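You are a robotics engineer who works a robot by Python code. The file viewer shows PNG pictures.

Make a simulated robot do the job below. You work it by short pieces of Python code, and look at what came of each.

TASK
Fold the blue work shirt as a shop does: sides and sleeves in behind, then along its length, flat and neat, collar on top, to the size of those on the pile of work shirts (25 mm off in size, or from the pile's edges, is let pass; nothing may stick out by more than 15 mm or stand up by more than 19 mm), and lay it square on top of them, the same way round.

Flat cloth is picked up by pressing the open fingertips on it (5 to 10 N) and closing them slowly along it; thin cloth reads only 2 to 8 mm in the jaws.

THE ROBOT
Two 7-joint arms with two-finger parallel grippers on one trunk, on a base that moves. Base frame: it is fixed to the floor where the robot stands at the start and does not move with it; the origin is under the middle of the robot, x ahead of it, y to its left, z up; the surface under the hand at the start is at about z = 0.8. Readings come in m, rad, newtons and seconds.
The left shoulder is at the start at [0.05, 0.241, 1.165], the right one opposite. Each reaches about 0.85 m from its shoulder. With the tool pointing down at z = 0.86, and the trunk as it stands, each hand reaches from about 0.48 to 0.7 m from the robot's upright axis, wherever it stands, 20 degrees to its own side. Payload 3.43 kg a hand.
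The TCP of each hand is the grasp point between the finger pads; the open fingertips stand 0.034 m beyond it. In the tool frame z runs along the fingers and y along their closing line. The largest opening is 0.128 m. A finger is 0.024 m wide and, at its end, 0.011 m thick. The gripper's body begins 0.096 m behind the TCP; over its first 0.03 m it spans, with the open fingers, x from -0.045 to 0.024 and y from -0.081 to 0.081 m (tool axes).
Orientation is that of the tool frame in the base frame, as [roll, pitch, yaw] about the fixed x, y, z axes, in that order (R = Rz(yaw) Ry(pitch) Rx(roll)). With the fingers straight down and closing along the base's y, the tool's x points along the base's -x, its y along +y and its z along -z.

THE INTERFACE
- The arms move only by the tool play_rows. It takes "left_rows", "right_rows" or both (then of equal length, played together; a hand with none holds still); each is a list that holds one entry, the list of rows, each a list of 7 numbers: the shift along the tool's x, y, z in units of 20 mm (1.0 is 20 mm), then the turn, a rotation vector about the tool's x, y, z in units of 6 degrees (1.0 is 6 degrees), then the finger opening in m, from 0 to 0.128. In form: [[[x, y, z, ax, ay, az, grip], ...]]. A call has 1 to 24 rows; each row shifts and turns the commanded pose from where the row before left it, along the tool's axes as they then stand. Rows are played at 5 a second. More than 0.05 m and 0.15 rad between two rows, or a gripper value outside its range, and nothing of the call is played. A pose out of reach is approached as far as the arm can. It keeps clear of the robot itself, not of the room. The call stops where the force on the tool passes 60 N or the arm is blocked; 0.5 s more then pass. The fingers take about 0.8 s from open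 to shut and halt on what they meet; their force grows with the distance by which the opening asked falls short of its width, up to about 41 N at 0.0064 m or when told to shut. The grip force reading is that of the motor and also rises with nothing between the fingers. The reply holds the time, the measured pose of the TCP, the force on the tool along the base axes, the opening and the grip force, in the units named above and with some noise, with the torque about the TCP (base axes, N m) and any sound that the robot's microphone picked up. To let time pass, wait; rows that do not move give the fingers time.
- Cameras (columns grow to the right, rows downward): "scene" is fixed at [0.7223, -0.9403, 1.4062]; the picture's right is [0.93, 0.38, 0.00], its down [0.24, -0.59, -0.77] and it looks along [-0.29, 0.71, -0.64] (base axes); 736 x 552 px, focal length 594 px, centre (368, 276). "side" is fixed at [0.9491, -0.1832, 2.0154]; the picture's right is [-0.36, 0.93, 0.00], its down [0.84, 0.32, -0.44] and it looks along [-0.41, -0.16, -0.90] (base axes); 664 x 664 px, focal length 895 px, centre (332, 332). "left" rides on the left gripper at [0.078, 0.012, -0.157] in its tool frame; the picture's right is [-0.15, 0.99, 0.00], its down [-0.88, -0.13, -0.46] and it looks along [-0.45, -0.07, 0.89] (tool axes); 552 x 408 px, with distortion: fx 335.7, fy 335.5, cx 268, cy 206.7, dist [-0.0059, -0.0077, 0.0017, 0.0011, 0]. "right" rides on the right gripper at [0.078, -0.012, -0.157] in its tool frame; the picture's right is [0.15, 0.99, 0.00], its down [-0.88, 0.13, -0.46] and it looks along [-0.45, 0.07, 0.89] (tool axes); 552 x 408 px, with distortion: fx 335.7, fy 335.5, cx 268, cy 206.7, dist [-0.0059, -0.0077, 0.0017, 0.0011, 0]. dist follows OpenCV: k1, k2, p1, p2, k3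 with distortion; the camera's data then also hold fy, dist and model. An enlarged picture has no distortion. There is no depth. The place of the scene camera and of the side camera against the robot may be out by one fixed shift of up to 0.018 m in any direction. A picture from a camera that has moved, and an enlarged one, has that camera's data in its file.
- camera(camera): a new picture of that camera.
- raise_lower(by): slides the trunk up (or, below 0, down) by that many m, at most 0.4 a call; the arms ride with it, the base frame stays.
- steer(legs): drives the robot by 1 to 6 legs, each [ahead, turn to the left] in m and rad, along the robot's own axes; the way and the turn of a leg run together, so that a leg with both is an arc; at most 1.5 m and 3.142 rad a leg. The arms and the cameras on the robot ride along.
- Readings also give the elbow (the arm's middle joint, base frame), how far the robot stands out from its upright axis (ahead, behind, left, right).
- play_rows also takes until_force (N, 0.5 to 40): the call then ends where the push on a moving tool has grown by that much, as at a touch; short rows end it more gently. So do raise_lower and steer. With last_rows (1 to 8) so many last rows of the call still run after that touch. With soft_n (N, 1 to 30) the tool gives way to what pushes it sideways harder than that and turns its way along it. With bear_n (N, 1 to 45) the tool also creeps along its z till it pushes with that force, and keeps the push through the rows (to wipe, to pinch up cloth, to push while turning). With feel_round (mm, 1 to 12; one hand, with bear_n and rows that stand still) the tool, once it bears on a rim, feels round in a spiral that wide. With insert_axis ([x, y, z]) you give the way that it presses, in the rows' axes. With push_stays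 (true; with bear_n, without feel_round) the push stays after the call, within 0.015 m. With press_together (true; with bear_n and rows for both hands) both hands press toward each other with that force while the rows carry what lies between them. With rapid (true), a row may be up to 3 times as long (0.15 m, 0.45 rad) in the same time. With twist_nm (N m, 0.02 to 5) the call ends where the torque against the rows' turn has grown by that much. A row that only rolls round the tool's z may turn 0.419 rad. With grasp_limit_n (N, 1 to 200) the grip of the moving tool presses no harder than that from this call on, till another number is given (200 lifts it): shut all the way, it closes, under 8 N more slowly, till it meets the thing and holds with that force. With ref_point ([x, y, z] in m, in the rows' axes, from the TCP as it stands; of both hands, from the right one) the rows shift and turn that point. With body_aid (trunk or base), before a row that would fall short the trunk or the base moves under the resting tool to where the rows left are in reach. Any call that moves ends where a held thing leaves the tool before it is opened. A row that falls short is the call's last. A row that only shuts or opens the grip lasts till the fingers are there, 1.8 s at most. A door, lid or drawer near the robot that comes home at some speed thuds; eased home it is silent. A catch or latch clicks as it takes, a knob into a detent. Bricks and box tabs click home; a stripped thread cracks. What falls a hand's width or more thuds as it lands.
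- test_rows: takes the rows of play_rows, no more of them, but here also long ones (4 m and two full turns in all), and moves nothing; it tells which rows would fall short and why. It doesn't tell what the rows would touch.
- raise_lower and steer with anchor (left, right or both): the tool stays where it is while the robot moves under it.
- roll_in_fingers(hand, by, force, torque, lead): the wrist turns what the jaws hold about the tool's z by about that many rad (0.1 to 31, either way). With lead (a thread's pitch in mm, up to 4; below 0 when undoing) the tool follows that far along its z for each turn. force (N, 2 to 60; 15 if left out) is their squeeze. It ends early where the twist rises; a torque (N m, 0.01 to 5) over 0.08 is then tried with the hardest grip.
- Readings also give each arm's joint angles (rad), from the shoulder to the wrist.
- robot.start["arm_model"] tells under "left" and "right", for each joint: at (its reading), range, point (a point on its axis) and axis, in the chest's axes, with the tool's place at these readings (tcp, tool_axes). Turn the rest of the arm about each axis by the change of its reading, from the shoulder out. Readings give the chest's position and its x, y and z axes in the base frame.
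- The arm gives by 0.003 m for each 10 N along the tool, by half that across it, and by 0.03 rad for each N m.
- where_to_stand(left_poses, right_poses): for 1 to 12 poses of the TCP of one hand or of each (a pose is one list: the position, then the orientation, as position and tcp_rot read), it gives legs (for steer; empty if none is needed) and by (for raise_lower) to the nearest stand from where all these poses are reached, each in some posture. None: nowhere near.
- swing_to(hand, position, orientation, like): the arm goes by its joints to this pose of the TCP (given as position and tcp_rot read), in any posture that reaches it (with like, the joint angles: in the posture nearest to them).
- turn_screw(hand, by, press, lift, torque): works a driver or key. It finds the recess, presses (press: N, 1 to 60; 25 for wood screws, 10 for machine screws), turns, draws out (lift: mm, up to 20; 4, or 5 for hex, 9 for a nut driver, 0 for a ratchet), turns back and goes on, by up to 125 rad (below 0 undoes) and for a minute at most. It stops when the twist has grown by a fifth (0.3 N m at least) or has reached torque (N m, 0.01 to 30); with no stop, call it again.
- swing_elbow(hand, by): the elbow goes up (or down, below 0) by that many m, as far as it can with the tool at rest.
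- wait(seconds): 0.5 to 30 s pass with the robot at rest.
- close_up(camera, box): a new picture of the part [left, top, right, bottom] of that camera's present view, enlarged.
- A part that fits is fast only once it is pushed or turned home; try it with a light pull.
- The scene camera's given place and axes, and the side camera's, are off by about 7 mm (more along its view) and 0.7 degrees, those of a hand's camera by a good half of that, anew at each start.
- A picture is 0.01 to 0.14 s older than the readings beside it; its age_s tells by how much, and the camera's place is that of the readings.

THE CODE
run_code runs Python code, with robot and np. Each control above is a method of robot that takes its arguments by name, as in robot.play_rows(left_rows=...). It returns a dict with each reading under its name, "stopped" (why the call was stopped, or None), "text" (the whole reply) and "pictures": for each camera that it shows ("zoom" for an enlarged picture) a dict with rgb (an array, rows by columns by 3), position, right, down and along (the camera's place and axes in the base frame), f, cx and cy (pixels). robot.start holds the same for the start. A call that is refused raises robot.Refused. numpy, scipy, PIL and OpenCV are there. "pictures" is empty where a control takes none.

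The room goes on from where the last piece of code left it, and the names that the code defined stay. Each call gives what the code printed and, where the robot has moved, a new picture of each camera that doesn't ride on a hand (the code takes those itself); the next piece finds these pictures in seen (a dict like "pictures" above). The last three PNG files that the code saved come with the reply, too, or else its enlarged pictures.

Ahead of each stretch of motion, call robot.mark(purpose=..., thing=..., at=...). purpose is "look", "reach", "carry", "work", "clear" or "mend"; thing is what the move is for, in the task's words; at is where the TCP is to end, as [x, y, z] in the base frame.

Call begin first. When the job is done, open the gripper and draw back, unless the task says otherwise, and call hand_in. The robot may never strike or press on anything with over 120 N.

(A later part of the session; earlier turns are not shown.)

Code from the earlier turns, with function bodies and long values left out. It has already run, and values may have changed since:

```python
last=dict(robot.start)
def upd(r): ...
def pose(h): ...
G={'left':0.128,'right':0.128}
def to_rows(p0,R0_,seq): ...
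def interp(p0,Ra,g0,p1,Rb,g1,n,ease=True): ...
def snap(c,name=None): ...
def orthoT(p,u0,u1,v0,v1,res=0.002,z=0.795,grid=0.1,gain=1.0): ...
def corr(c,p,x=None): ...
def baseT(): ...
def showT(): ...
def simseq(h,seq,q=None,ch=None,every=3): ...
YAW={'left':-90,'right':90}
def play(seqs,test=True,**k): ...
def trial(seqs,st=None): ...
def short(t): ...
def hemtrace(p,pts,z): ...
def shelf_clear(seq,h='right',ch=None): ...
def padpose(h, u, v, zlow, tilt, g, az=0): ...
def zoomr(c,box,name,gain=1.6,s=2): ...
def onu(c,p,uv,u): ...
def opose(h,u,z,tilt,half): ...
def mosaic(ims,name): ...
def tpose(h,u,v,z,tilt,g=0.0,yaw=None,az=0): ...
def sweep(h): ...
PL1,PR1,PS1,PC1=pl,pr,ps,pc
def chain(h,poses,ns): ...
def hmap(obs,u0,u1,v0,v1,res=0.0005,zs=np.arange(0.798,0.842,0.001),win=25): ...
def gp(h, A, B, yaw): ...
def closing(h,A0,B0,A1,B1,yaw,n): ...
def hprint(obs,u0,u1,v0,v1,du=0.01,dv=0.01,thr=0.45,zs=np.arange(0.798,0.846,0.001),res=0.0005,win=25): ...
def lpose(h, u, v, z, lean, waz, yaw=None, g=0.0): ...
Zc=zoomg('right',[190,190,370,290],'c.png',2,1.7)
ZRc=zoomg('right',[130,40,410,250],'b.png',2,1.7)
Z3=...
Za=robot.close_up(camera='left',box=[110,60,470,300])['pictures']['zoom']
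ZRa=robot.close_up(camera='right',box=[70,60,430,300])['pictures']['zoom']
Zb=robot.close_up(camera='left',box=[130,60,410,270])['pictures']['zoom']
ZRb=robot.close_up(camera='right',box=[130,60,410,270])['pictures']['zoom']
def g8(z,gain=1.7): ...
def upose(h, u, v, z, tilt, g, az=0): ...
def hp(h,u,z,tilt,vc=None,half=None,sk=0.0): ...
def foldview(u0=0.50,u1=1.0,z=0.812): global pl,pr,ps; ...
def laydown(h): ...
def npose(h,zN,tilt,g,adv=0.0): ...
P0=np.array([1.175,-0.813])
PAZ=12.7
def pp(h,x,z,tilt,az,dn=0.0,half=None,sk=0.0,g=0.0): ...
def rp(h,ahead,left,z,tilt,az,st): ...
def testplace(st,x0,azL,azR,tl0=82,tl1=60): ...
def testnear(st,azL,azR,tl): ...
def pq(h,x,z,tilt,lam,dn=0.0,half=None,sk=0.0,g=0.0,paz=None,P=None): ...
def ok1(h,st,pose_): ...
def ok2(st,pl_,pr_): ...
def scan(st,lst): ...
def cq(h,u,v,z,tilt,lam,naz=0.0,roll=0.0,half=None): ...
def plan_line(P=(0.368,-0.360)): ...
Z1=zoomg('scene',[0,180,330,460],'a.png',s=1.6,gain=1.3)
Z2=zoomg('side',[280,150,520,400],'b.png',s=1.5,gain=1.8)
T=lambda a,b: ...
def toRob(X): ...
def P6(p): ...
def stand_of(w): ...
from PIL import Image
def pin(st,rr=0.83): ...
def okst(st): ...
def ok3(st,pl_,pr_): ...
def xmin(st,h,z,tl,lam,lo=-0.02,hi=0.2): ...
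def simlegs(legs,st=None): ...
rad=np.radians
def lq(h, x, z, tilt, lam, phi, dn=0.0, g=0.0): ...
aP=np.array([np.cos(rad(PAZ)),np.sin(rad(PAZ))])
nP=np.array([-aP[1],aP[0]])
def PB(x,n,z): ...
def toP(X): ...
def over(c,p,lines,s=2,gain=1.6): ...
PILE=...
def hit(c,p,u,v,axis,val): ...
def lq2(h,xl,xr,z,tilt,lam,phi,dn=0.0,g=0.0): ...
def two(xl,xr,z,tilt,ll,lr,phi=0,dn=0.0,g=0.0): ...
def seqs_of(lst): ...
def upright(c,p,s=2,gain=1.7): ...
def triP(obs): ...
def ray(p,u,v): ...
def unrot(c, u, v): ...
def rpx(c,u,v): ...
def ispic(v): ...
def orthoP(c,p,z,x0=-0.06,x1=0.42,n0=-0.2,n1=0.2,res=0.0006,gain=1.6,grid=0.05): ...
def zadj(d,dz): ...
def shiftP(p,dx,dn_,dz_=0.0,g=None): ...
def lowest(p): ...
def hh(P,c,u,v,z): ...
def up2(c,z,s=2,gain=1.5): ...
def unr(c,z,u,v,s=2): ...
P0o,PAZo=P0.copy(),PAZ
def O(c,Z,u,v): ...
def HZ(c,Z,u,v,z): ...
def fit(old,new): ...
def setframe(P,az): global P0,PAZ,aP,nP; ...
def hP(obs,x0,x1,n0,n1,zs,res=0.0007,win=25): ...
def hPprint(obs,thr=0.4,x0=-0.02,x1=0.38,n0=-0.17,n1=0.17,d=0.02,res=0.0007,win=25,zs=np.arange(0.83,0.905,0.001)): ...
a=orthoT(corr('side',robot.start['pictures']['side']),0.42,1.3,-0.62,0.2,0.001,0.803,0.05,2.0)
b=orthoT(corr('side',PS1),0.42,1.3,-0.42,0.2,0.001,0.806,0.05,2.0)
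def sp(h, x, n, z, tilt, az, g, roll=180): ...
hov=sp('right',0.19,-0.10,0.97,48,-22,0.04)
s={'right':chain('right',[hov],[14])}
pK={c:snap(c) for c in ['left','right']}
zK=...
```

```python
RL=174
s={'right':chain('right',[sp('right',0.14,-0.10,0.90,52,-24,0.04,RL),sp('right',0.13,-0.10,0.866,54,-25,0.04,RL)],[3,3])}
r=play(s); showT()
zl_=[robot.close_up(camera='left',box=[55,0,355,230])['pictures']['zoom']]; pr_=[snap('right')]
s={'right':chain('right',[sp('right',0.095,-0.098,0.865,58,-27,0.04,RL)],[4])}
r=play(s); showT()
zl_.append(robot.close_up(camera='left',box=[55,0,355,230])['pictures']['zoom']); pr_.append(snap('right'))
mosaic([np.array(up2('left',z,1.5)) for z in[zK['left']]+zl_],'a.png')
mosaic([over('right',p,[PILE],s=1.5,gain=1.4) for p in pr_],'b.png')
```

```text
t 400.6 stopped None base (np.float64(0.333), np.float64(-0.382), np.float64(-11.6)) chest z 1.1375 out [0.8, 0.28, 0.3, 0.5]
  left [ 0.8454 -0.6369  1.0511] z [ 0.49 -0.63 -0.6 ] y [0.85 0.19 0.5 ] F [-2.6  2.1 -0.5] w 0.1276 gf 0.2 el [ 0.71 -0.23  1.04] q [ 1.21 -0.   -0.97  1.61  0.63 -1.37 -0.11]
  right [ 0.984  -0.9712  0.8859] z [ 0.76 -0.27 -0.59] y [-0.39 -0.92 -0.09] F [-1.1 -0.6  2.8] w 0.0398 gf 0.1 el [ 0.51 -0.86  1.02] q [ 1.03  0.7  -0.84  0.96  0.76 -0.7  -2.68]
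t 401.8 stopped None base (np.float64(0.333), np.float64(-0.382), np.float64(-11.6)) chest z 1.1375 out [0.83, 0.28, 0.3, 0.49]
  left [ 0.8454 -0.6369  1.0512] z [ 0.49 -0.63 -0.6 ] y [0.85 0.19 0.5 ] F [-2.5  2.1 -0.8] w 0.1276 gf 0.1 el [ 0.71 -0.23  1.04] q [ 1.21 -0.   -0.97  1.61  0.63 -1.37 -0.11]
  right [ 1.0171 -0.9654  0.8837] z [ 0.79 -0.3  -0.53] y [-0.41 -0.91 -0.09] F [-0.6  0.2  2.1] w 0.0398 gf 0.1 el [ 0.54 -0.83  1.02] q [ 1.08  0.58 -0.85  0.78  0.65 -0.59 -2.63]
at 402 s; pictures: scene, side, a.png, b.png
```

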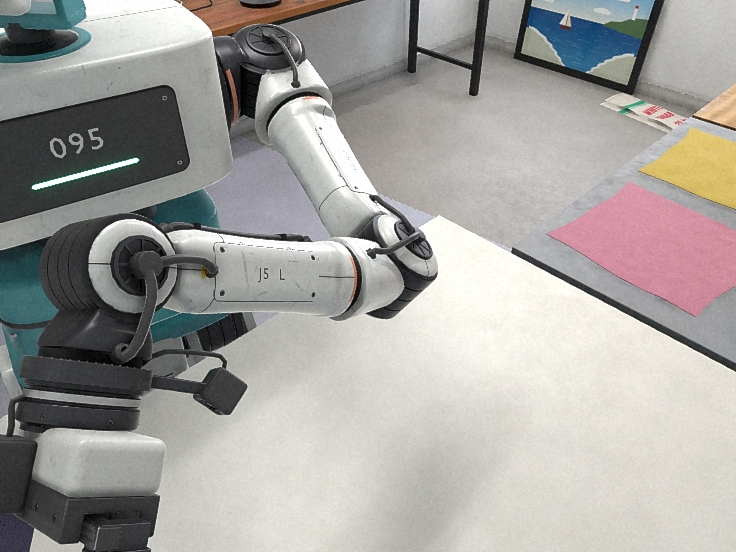

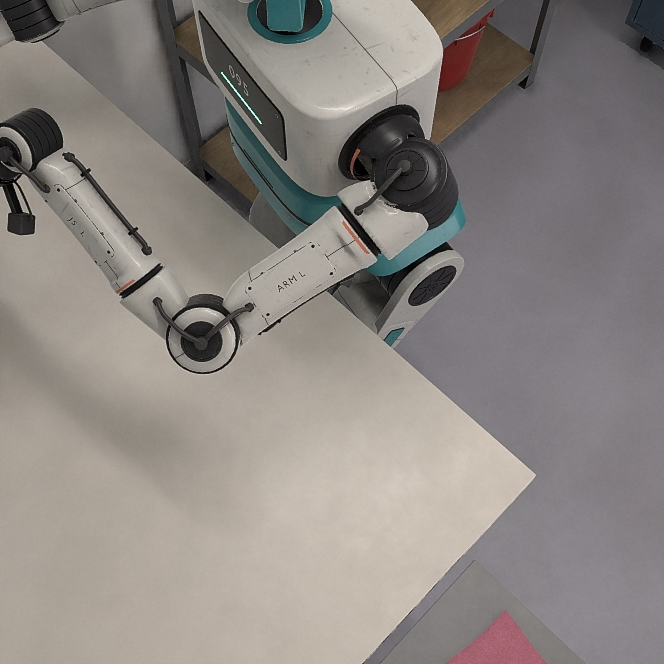

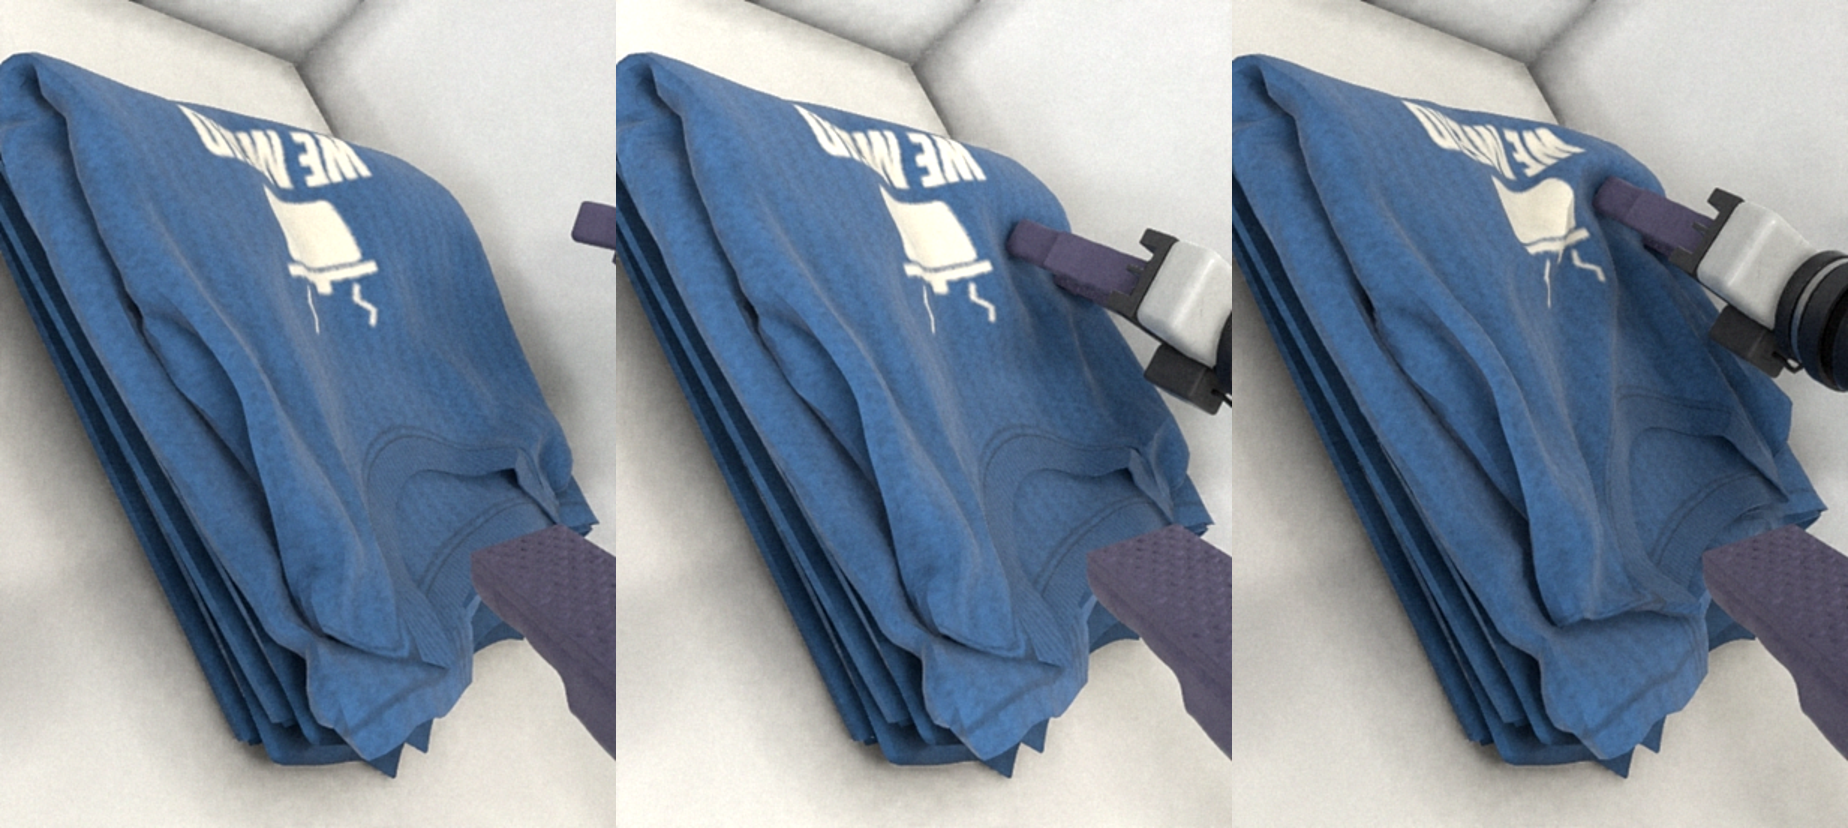

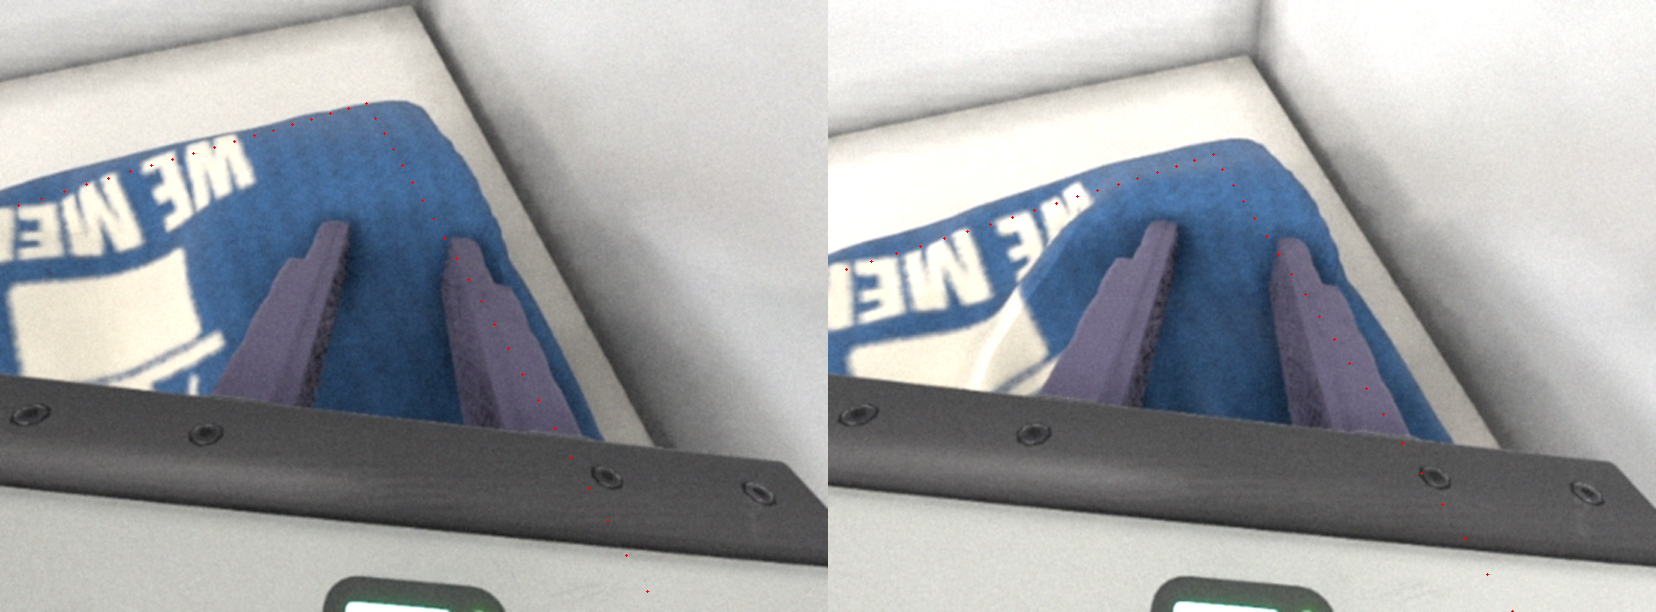

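```python
s={'right':chain('right',[sp('right',0.135,-0.097,0.866,54,-25,0.04,RL),sp('right',0.135,-0.097,0.905,52,-24,0.04,RL),sp('right',0.19,-0.06,0.985,44,-20,0.06,RL)],[5,3,4])}
r=play(s); showT()
zL={'right':robot.close_up(camera='right',box=[0,0,420,310])['pictures']['zoom'],'left':robot.close_up(camera='left',box=[55,0,355,230])['pictures']['zoom']}
mosaic([np.array(up2('left',z,2)) for z in[zK['left'],zL['left']]],'a.png')
Image.fromarray(over('right',snap('right'),[PILE],gain=1.4)).save('b.png')
```

```text
t 405.0 stopped None base (np.float64(0.333), np.float64(-0.382), np.float64(-11.6)) chest z 1.1375 out [0.73, 0.28, 0.3, 0.54]
  left [ 0.8457 -0.6369  1.0508] z [ 0.49 -0.63 -0.6 ] y [0.85 0.19 0.5 ] F [-2.3  2.2 -0.1] w 0.1276 gf 0.0 el [ 0.71 -0.23  1.04] q [ 1.21 -0.   -0.97  1.61  0.63 -1.37 -0.11]
  right [ 0.9227 -0.9407  1.0088] z [ 0.67 -0.18 -0.72] y [-0.32 -0.94 -0.07] F [ 0.6 -0.9  1.6] w 0.0601 gf 0.1 el [ 0.48 -0.89  1.08] q [ 1.2   0.88 -0.81  1.3   0.97 -1.2  -2.74]
at 405 s; pictures: scene, side, a.png, b.png
```

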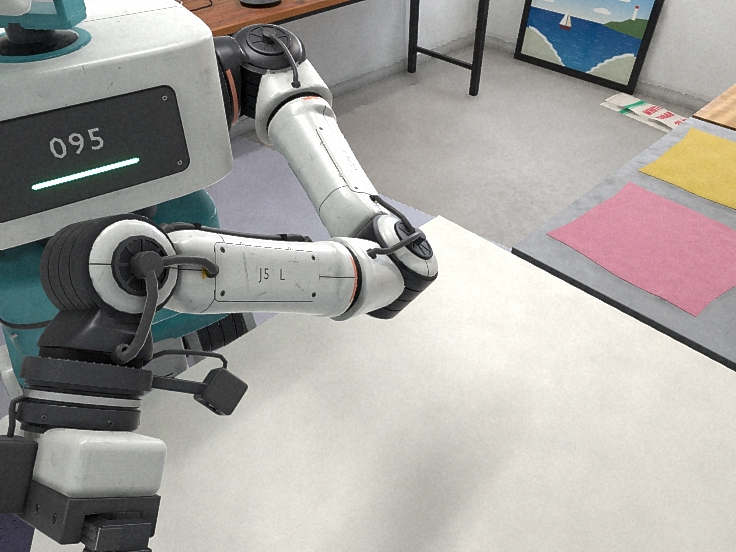

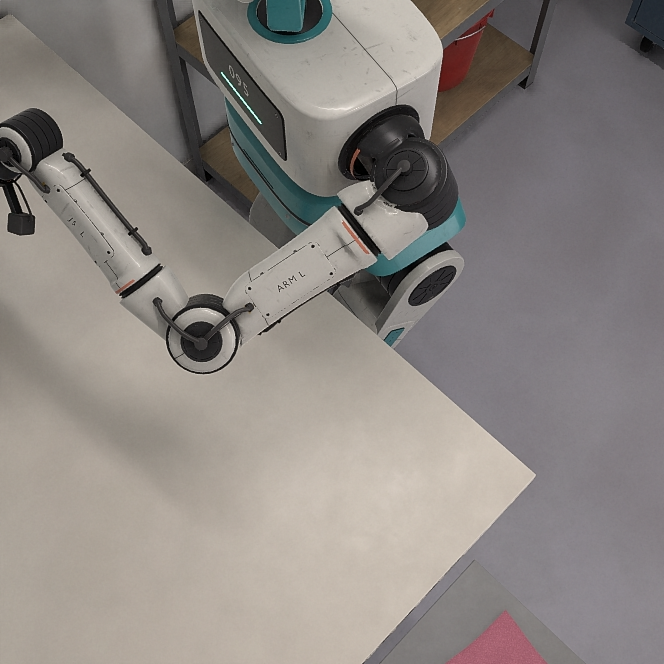

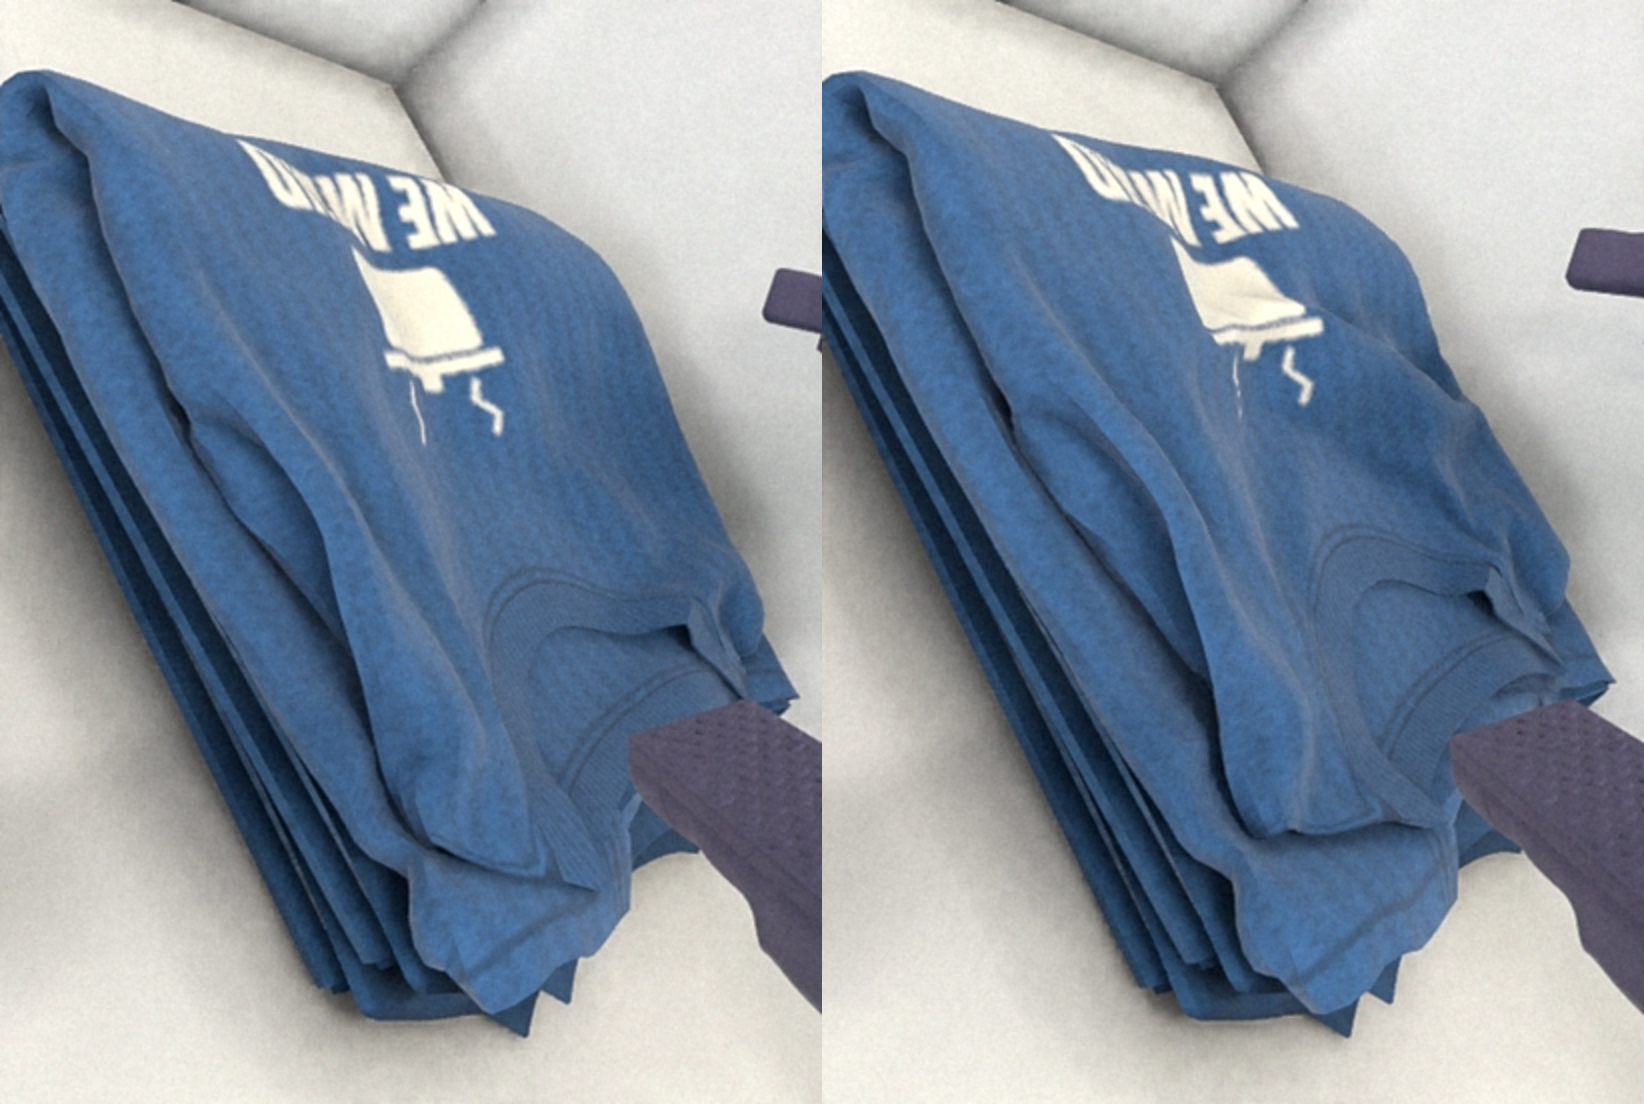

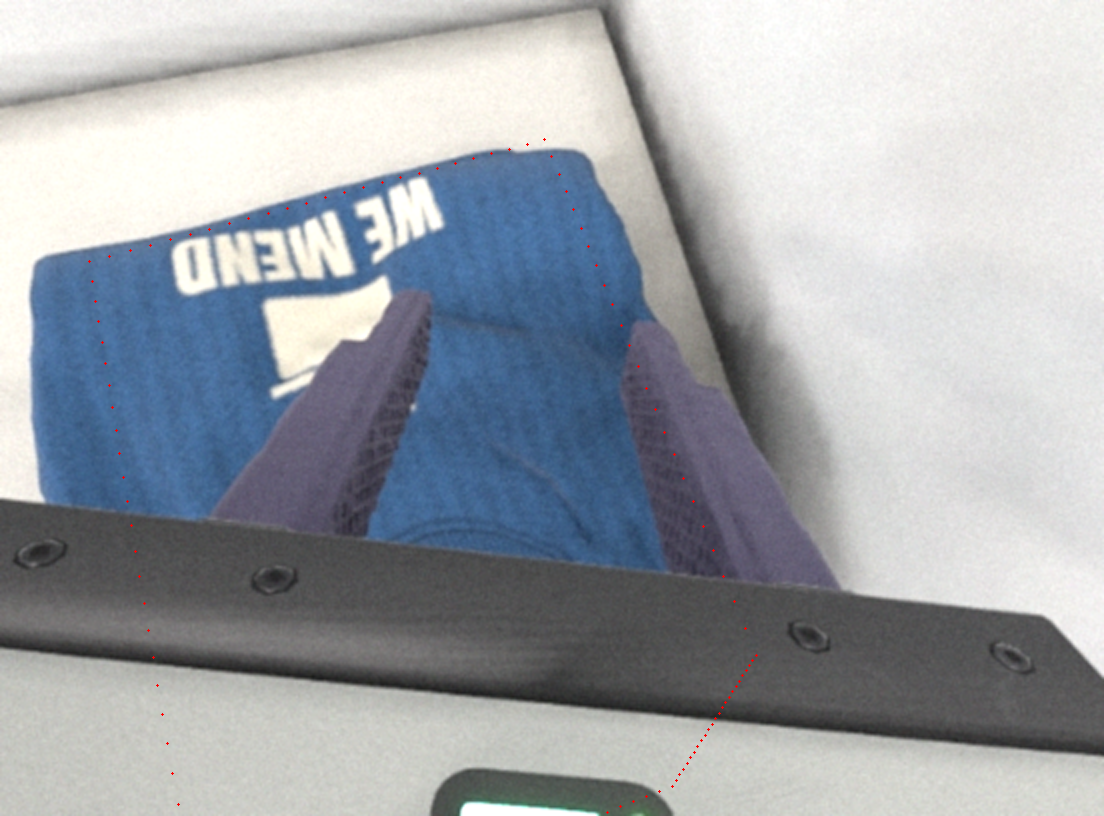

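```python
_=hprint([('left',Za),('left',Zb)],0.465,0.535,-0.04,0.11,dv=0.007,zs=np.arange(0.796,0.84,0.001),win=19,thr=0.4)
_=hprint([('right',ZRa),('right',ZRb)],0.465,0.535,-0.265,-0.125,dv=0.007,zs=np.arange(0.796,0.84,0.001),win=19,thr=0.4)
Image.fromarray(np.clip(PC1['rgb']*1.3,0,255).astype(np.uint8)).resize((1104,828)).save('a.png')
mosaic([g8(PL1),g8(PR1)],'b.png')
mosaic([g8(Zc),g8(ZRc),g8(Z3)],'c.png')
```

```text
103   96   89   82   75   68   61   54   47   40   33   26   19   12    5   -2   -9  -16  -23  -30  -37
0.525   36   13   -4   35    .    .    .   -4    7    7    7    9   10    7   29   -4    .    7   -2   23    .
0.515    .    4   -4   -4    .    .    .    .    6    7    6    8    9    7    2    0    2   14    6    .    .
0.505    .   -1   -4   -4    8   22    .    .    8    8    8    8    8    8    5    4    2   24    .    .    0
0.495    .   -4   -2    1    9    6    7    7   10    9    8    9   10   10    8    9    5    5   -2    1    1
0.485    .   29    1    4   13   12   11    9    9    9    9   10   11   11    8    6    3    3    3    4    3
0.475   -3   -4    0   10    8    4    2    5    6    3    3   10   12   11    9   11    7    7    6    6    5
      -132 -139 -146 -153 -160 -167 -174 -181 -188 -195 -202 -209 -216 -223 -230 -237 -244 -251 -258
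0.525    .    .   -4    .   -4    7    6    5    5    9    8    6    6    4    .    .   14    .    .
0.515   22    .   39   33    0    4    6    5    8    8   12   12    6    .    .    1    3    1    5
0.505   -1    4    .    .   -1    1    3    4    4    7    6    7    5   10    .   14    4    1    3
0.495    3    0   -4   -1    3    4    4    4    6    4    8    7    8    7    5   11    4   -3   -4
0.485    5    5    6    6    6    7    7    7    9    9   10   11   14   15   15   17   10    2    0
0.475   10    7    8    7   10   10   10    7    7   13    4    7    9   11   12   13   11    6    5
at 405 s; pictures: a.png, b.png, c.png
```

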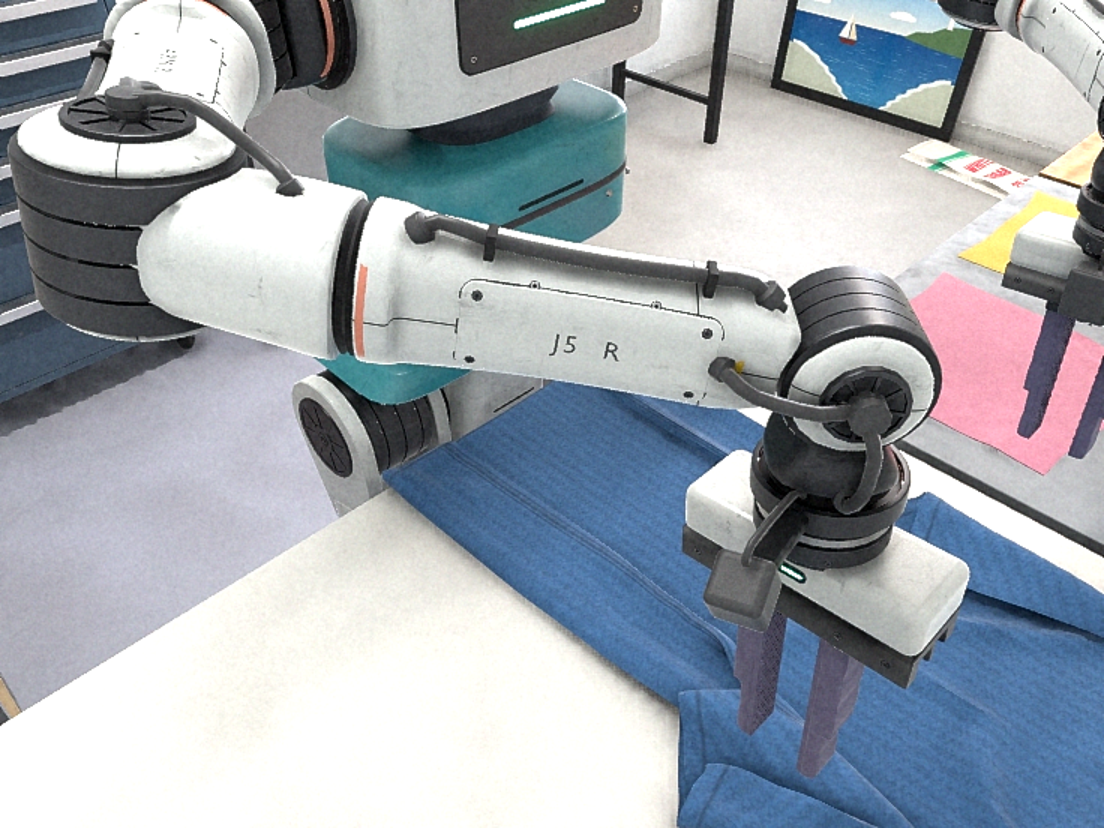

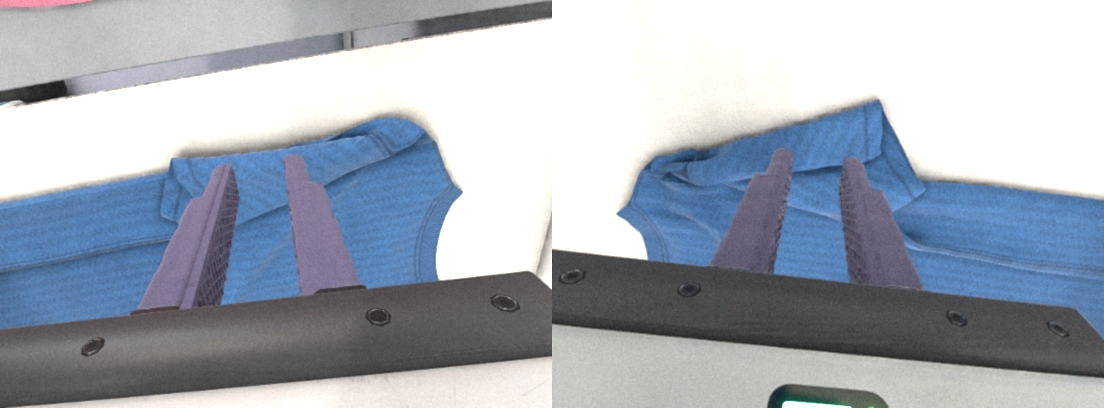

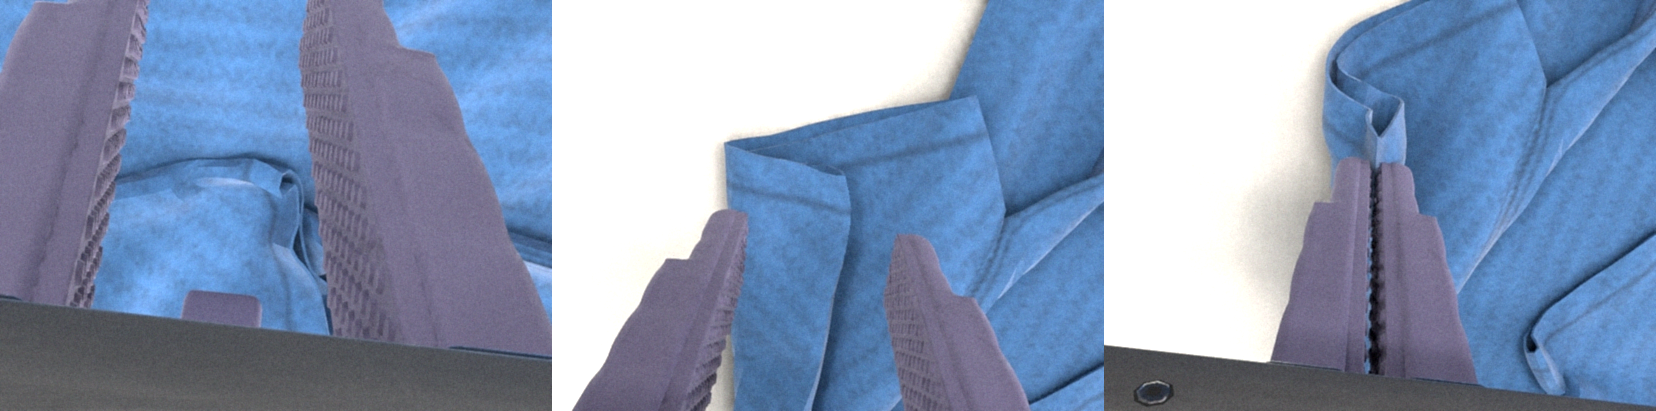

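```python
_=hPprint([('left',zL['left']),('right',zL['right'])],thr=0.36)
for n in(-0.10,-0.125):
    print('skyline before',[hit('left',zK['left'],*unr('left',zK['left'],u,v),1,n)[[0,2]].tolist() for u,v in[(530,207),(585,243),(620,280),(650,345),(700,470),(745,570)]])
    print('skyline after ',[hit('left',zL['left'],*unr('left',zL['left'],u-822,v),1,n)[[0,2]].tolist() for u,v in[(1335,198),(1385,232),(1415,275),(1440,345),(1478,408),(1565,545)]])
```

```text
160  140  120  100   80   60   40   20    0  -20  -40  -60  -80 -100 -120 -140 -160
   0   48    .    .    .   16   14   12   13   12   12   13   14   13   12   51    .    .
  20   41   44   33   30   28   27   26   23   22   28   28   26   24    .   25   23    .
  40   35   31   36   34   16    1   29   25   28   27   29   11   20   12   28   32    1
  60   31   33    5   15   42   36   39   25   52   23   27   39   42   29   30   11   19
  80   30   31   31   43   42   41   35   53   21   22   29   40   42   44   17   42    .
 100   44   28   29   41   41   48   34   29   30   31   29   35   37   39   53   40   -2
 120   44   16   -2   47   40   18   31   45    .   11   39   39   69   24   17   10    .
 140   45    5   43   53   41   26   35   64    3    2   40   41   -4   43   20    7   28
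 160   67   37   32   25   30    .   35   63   33   -3   53   41   20   43   -1    4   25
 180   61    .   -6    .    .   63    6   42   36   11   13   66    .    .   16   36    .
 200   63    6    .    .    .    .    .   14   18   11   11   -4    4   48   25   11   22
 220   35    .    .    .   69    .    .   27   30   11   11   52   58   48    8   34   18
 240    .    .    6    .   65   67   43   42   55   27    1    0   30   20   35   34   14
 260    .    .    .    .    .   57   48   41   39   41   36   29    6   12   15   33   26
 280    .    .    .    .    .    .    .    .   46   35   28   11   16   11    .   45    .
 300    .    .    .    .    .    .    .    .    .    .    .   24   14    7    .    1   37
 320    .    .    .    .    .    .    .    .    .    .    .    .    .    .    .   47   48
 340    .    .    .    .    .    .    .    .    .    .    .    .    .    .    .    .    .
 360    .    .    .    .    .    .    .    .    .    .    .    .    .    .    .    .    .
skyline before [[0.064, 0.886], [0.098, 0.901], [0.124, 0.905], [0.159, 0.9], [0.222, 0.887], [0.272, 0.878]]
skyline after  [[0.054, 0.881], [0.086, 0.894], [0.113, 0.895], [0.149, 0.886], [0.185, 0.885], [0.262, 0.884]]
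skyline before [[0.053, 0.876], [0.088, 0.891], [0.116, 0.896], [0.152, 0.89], [0.219, 0.876], [0.271, 0.867]]
skyline after  [[0.043, 0.87], [0.076, 0.884], [0.104, 0.885], [0.142, 0.875], [0.18, 0.874], [0.261, 0.873]]
at 405 s; pictures: none, as the robot has not moved
```

```python
CEN0=P0o-0.18*np.array([np.cos(rad(PAZo)),np.sin(rad(PAZo))]); print('home centre',CEN0,PAZo)
def pr_pose(u,v,z,az,g=0.08,tilt=0): return tpose('right',u,v,z,tilt,g,az,az)
q=P0-0.345*aP+0.003*nP
hov=pr_pose(q[0],q[1],0.93,PAZ)
tL=rp('left',0.48,0.30,1.0,10,0,baseT()); tL=(tL[0],tL[1],0.03)
sR=chain('right',[pr_pose(q[0]+0.06,q[1]+0.0,0.99,PAZ+90,0.07,0),hov],[12,12]); sL=chain('left',[tL],[16]); sL+=[sL[-1]]*8
print(short(trial({'right':sR,'left':sL}))); simseq('right',sR,every=4)
for h,s_ in(('right',sR),('left',sL)):
    rows=np.array(to_rows(*pose(h),s_)); print(h,(np.linalg.norm(rows[:,:3],axis=1)*0.02).max().round(4),(np.linalg.norm(rows[:,3:6],axis=1)*rad(6)).max().round(3))
S1=(0.271,-0.364,30,last['chest position'][2])
path=[pr_pose(q[0],q[1],0.836,PAZ),pr_pose(0.74,-0.7,0.836,4),pr_pose(0.68,-0.45,0.836,2),pr_pose(0.60,-0.22,0.836,0),pr_pose(0.55,-0.1,0.836,0),pr_pose(0.49,-0.08,0.836,0)]
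print(short(trial({'right':[pr_pose(0.8,-0.3,0.95,120),pr_pose(0.8,-0.4,0.95,50),hov]+path,'left':[rp('left',0.48,0.30,1.0,10,0,S1)]*9},S1)))
```

```text
home centre [ 0.99940378 -0.85257232] 12.7
every row is in reach
right 0 [ 0.919 -0.939  1.01 ] [ 1.22  0.87 -0.82  1.29  0.95 -1.26 -2.67] 0.0 el [ 0.49 -0.89  1.08]
right 4 [ 0.892 -0.925  1.015] [ 1.35  0.75 -0.84  1.17  0.91 -1.61 -2.32] 0.0 el [ 0.52 -0.87  1.1 ]
right 8 [ 0.861 -0.908  1.021] [ 1.5   0.59 -0.83  0.85  0.92 -1.89 -2.02] 0.0 el [ 0.56 -0.84  1.13]
right 12 [ 0.842 -0.9    1.021] [ 1.55  0.53 -0.82  0.66  0.93 -1.99 -1.81] 0.0001 el [ 0.57 -0.82  1.15]
right 16 [ 0.821 -0.9    1.   ] [ 1.47  0.66 -0.88  0.89  1.08 -1.99 -1.15] 0.0 el [ 0.55 -0.85  1.12]
right 20 [ 0.797 -0.9    0.976] [ 1.35  0.75 -0.83  1.08  1.12 -1.99 -0.45] 0.0 el [ 0.52 -0.87  1.1 ]
right 23 [ 0.785 -0.9    0.964] [ 1.29  0.79 -0.8   1.16  1.13 -1.99 -0.11] 0.0002 el [ 0.51 -0.88  1.09]
right 0.0092 0.163
left 0.0354 0.065
every row is in reach
at 405 s; pictures: scene, side
```

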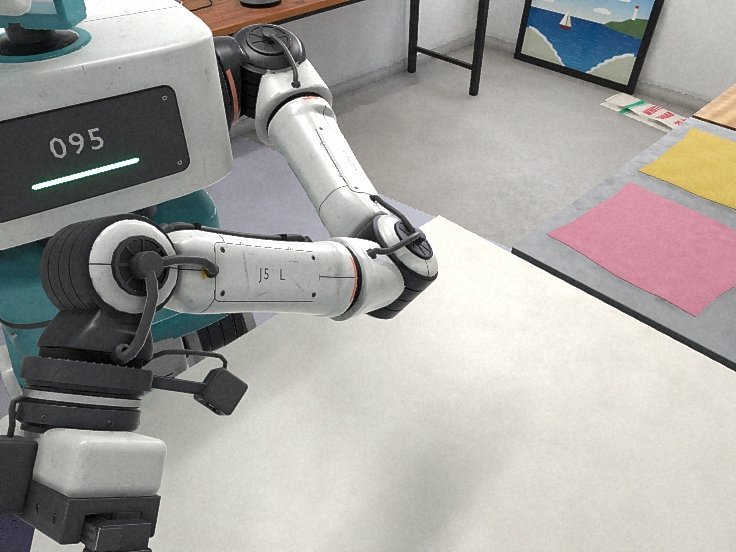

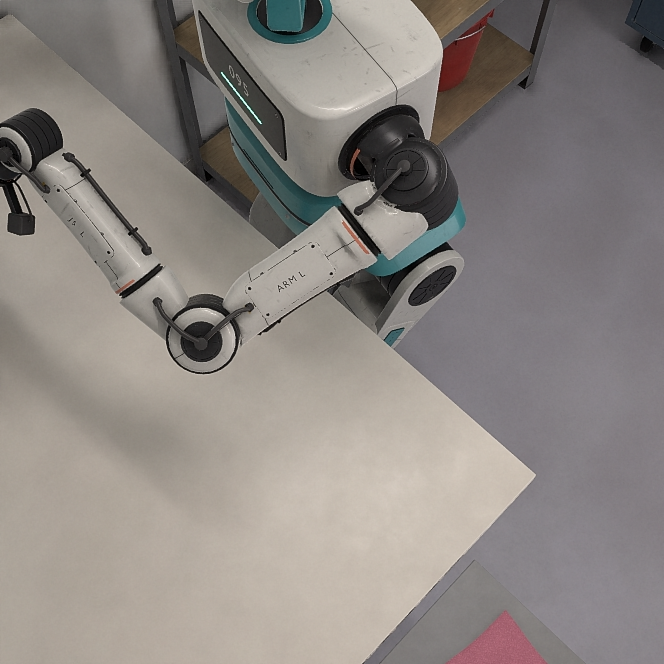

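```python
robot.mark(purpose='mend',thing='pile of work shirts',at=pr_pose(q[0],q[1],0.836,PAZ)[0].tolist())
r=upd(robot.raise_lower(by=0.08))
sR=interp(*pose('right'),G['right'],*hov,22,ease=False); sL=chain('left',[tL],[18]); sL+=[sL[-1]]*4
r=play({'right':sR,'left':sL}); showT()
pM=snap('right'); zM=robot.close_up(camera='right',box=[60,20,480,320])['pictures']['zoom']
Image.fromarray(over('right',pM,[PILE],gain=1.5)).save('a.png')
Image.fromarray(orthoP('right',zM,0.85,x0=0.15,x1=0.42,res=0.0004,grid=0.02)).save('b.png')
```

```text
t 411.4 stopped None base (np.float64(0.333), np.float64(-0.382), np.float64(-11.6)) chest z 1.2183 out [0.6, 0.28, 0.56, 0.51]
  left [ 0.8568 -0.1833  1.0334] z [ 0.17 -0.04 -0.98] y [ 0.97 -0.19  0.17] F [-3.1  2.9 -0.1] w 0.0297 gf 0.2 el [0.65 0.05 1.16] q [ 1.19  0.98 -0.92  1.88  1.33 -1.82 -0.8 ]
  right [ 0.7841 -0.9004  0.9653] z [-0.  0. -1.] y [-0.1   0.99  0.  ] F [ 0.3 -0.3  1. ] w 0.079 gf 0.0 el [ 0.5  -0.86  1.11] q [ 1.02  0.72 -0.57  1.18  0.93 -1.93 -0.17]
at 411 s; pictures: scene, side, a.png, b.png
```

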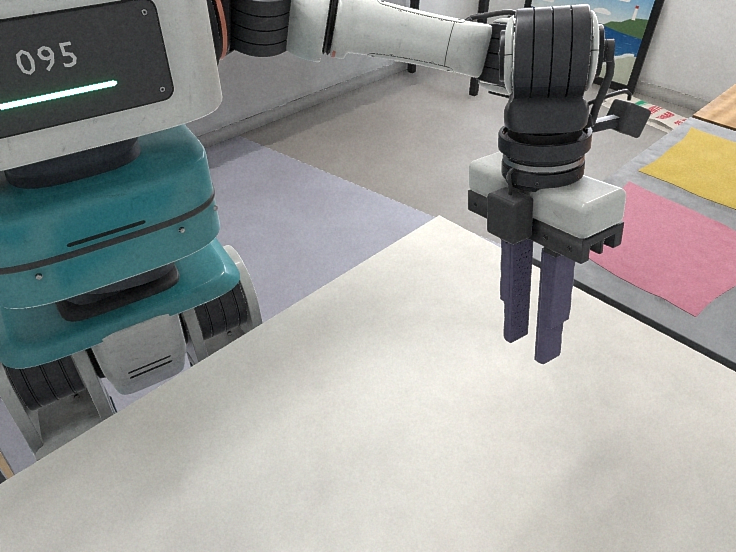

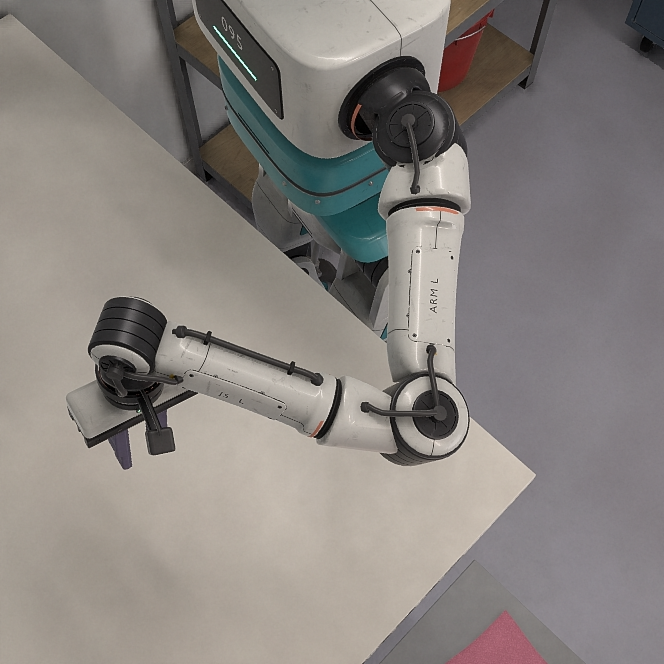

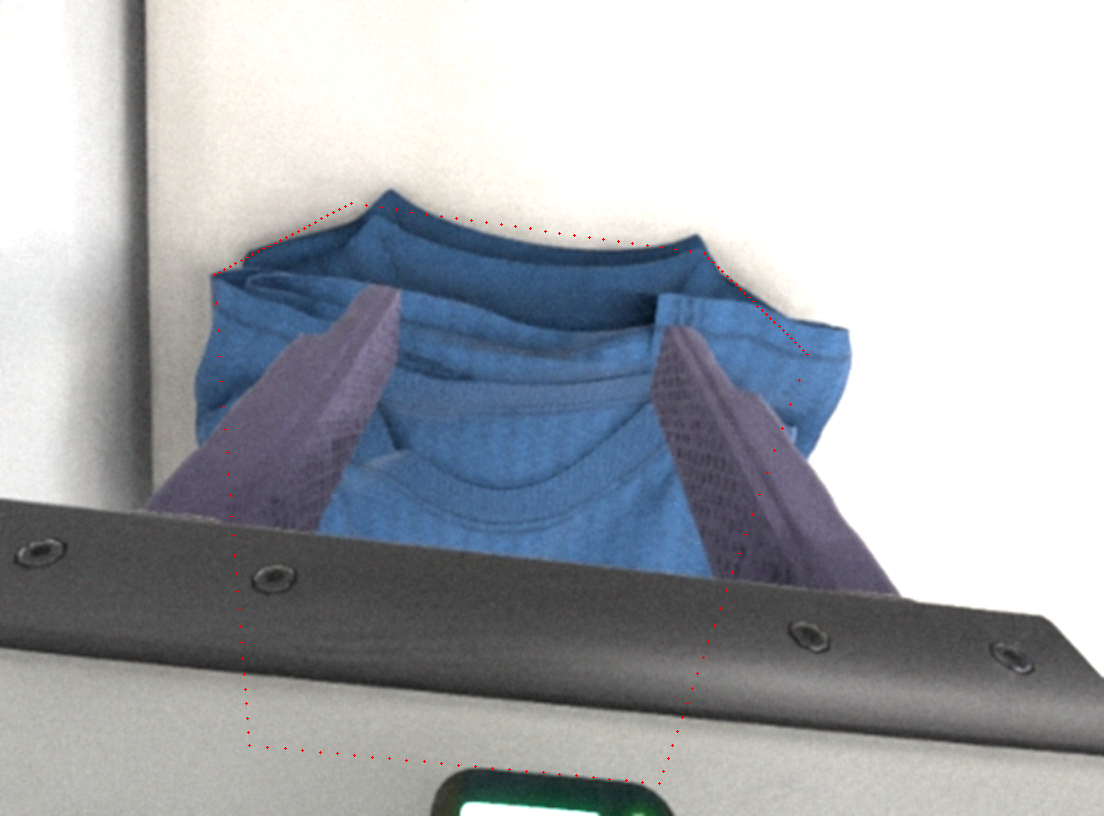

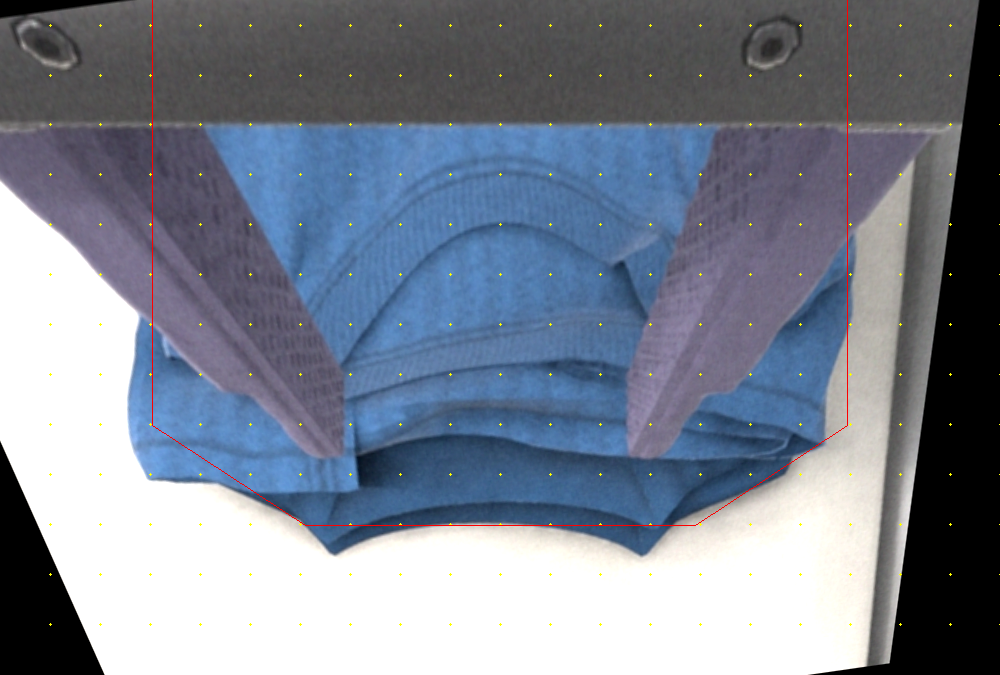

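```python
legs=[[-0.012,rad(-4.4)],[-0.052,0],[0,rad(46)]]
simlegs(legs)
r=upd(robot.steer(legs=legs,anchor='right')); showT()
```

```text
[  0.321  -0.379 -16.   ] table 0.004 post 0.302 shoulder 0.139
[  0.271  -0.365 -16.   ] table 0.005 post 0.293 shoulder 0.092
[ 0.271 -0.365 30.   ] table 0.021 post 0.293 shoulder 0.097
t 418.3 stopped None base (np.float64(0.27), np.float64(-0.369), np.float64(12.1)) chest z 1.2177 out [0.52, 0.28, 0.56, 0.69]
  left [0.6707 0.0272 1.0334] z [ 0.17  0.03 -0.98] y [0.96 0.2  0.18] F [-3.5  2.7  0.8] w 0.0297 gf 0.0 el [0.39 0.16 1.16] q [ 1.18  0.98 -0.91  1.88  1.33 -1.82 -0.8 ]
  right [ 0.7917 -0.8936  0.9662] z [-0.  0. -1.] y [-0.12  0.99  0.  ] F [0.2 0.4 0.5] w 0.079 gf 0.0 el [ 0.5  -0.86  1.14] q [ 0.6   1.25 -0.28  1.22  1.2  -1.79 -0.16]
at 418 s; pictures: scene, side
```

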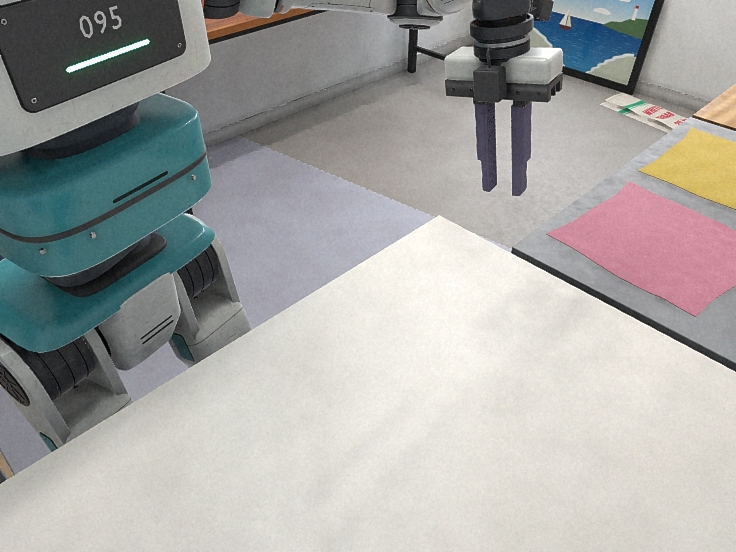

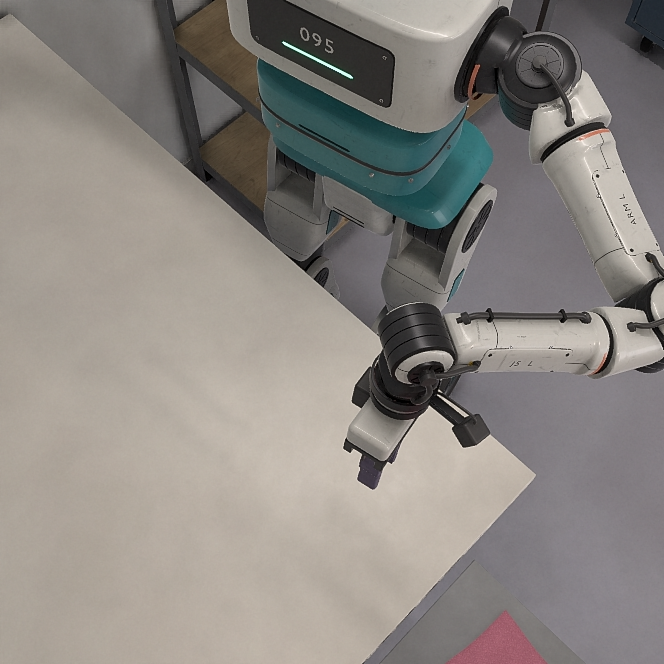

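```python
print(r['text'][-400:])
q=P0-0.347*aP-0.003*nP
path=[pr_pose(q[0],q[1],0.836,PAZ,0.085),pr_pose(0.75,-0.7,0.836,4),pr_pose(0.70,-0.45,0.836,2),pr_pose(0.65,-0.3,0.836,0),pr_pose(0.62,-0.2,0.836,0),pr_pose(0.58,-0.12,0.836,0),pr_pose(0.49,-0.08,0.836,0)]
tL2=rp('left',0.33,0.48,1.03,5,0,baseT()); tL2=(tL2[0],tL2[1],0.03)
print(short(trial({'right':path,'left':[tL2]*7})))
simseq('right',path,every=1)
```

```text
0.0
right_joint angles: [0.597, 1.253, -0.279, 1.223, 1.203, -1.792, -0.162]
right_elbow: [0.105, -0.991, 1.144]
trunk travel left (down, up): [-0.389, 0.012]
robot x, y, heading: [0.0964, -0.4472, -0.207]
stands out: [0.52, 0.28, 0.56, 0.69]
chest position: [0.0963, -0.4432, 1.2177]
chest axes: [[0.9779, -0.209, 0.0002], [0.209, 0.9779, 0.0], [-0.0002, 0.0, 1.0]]
stops so far: 2
cut short: leg 3
right hand would fall short: row 6, 7 (row 6: the arm would meet the robot's body; short by 0.011 m and 0.0 rad; no clear posture reaches the last pose from here; it does with the tool turned by [0.489, 0.192, 0.0] rad about the base axes)
right 0 [ 0.784 -0.906  0.87 ] [ 0.39  1.21 -0.28  1.15  1.21 -1.55 -0.19] 0.0 el [ 0.49 -0.86  1.12]
right 1 [ 0.75 -0.7   0.87] [ 0.33  1.1  -0.35  1.79  1.13 -1.67  0.49] 0.0001 el [ 0.49 -0.84  1.08]
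right 2 [ 0.7  -0.45  0.87] [ 0.61  0.52 -0.74  1.94  0.84 -1.97  1.08] 0.0 el [ 0.56 -0.7   1.  ]
right 3 [ 0.65 -0.3   0.87] [ 0.75  0.15 -1.01  1.75  0.77 -1.98  1.4 ] 0.0 el [ 0.59 -0.57  1.  ]
right 4 [ 0.62 -0.2   0.87] [ 0.81 -0.14 -1.1   1.47  0.7  -1.93  1.46] 0.0 el [ 0.58 -0.48  1.02]
right 5 [ 0.58 -0.12  0.87] [ 0.9  -0.38 -1.21  1.18  0.74 -1.81  1.55] 0.0003 el [ 0.56 -0.42  1.05]
right 6 [ 0.49 -0.08  0.87] [ 1.28 -0.38 -1.73  1.32  1.34 -1.42  2.01] 0.0443 el [ 0.6  -0.41  1.13]
at 418 s; pictures: scene, side
```

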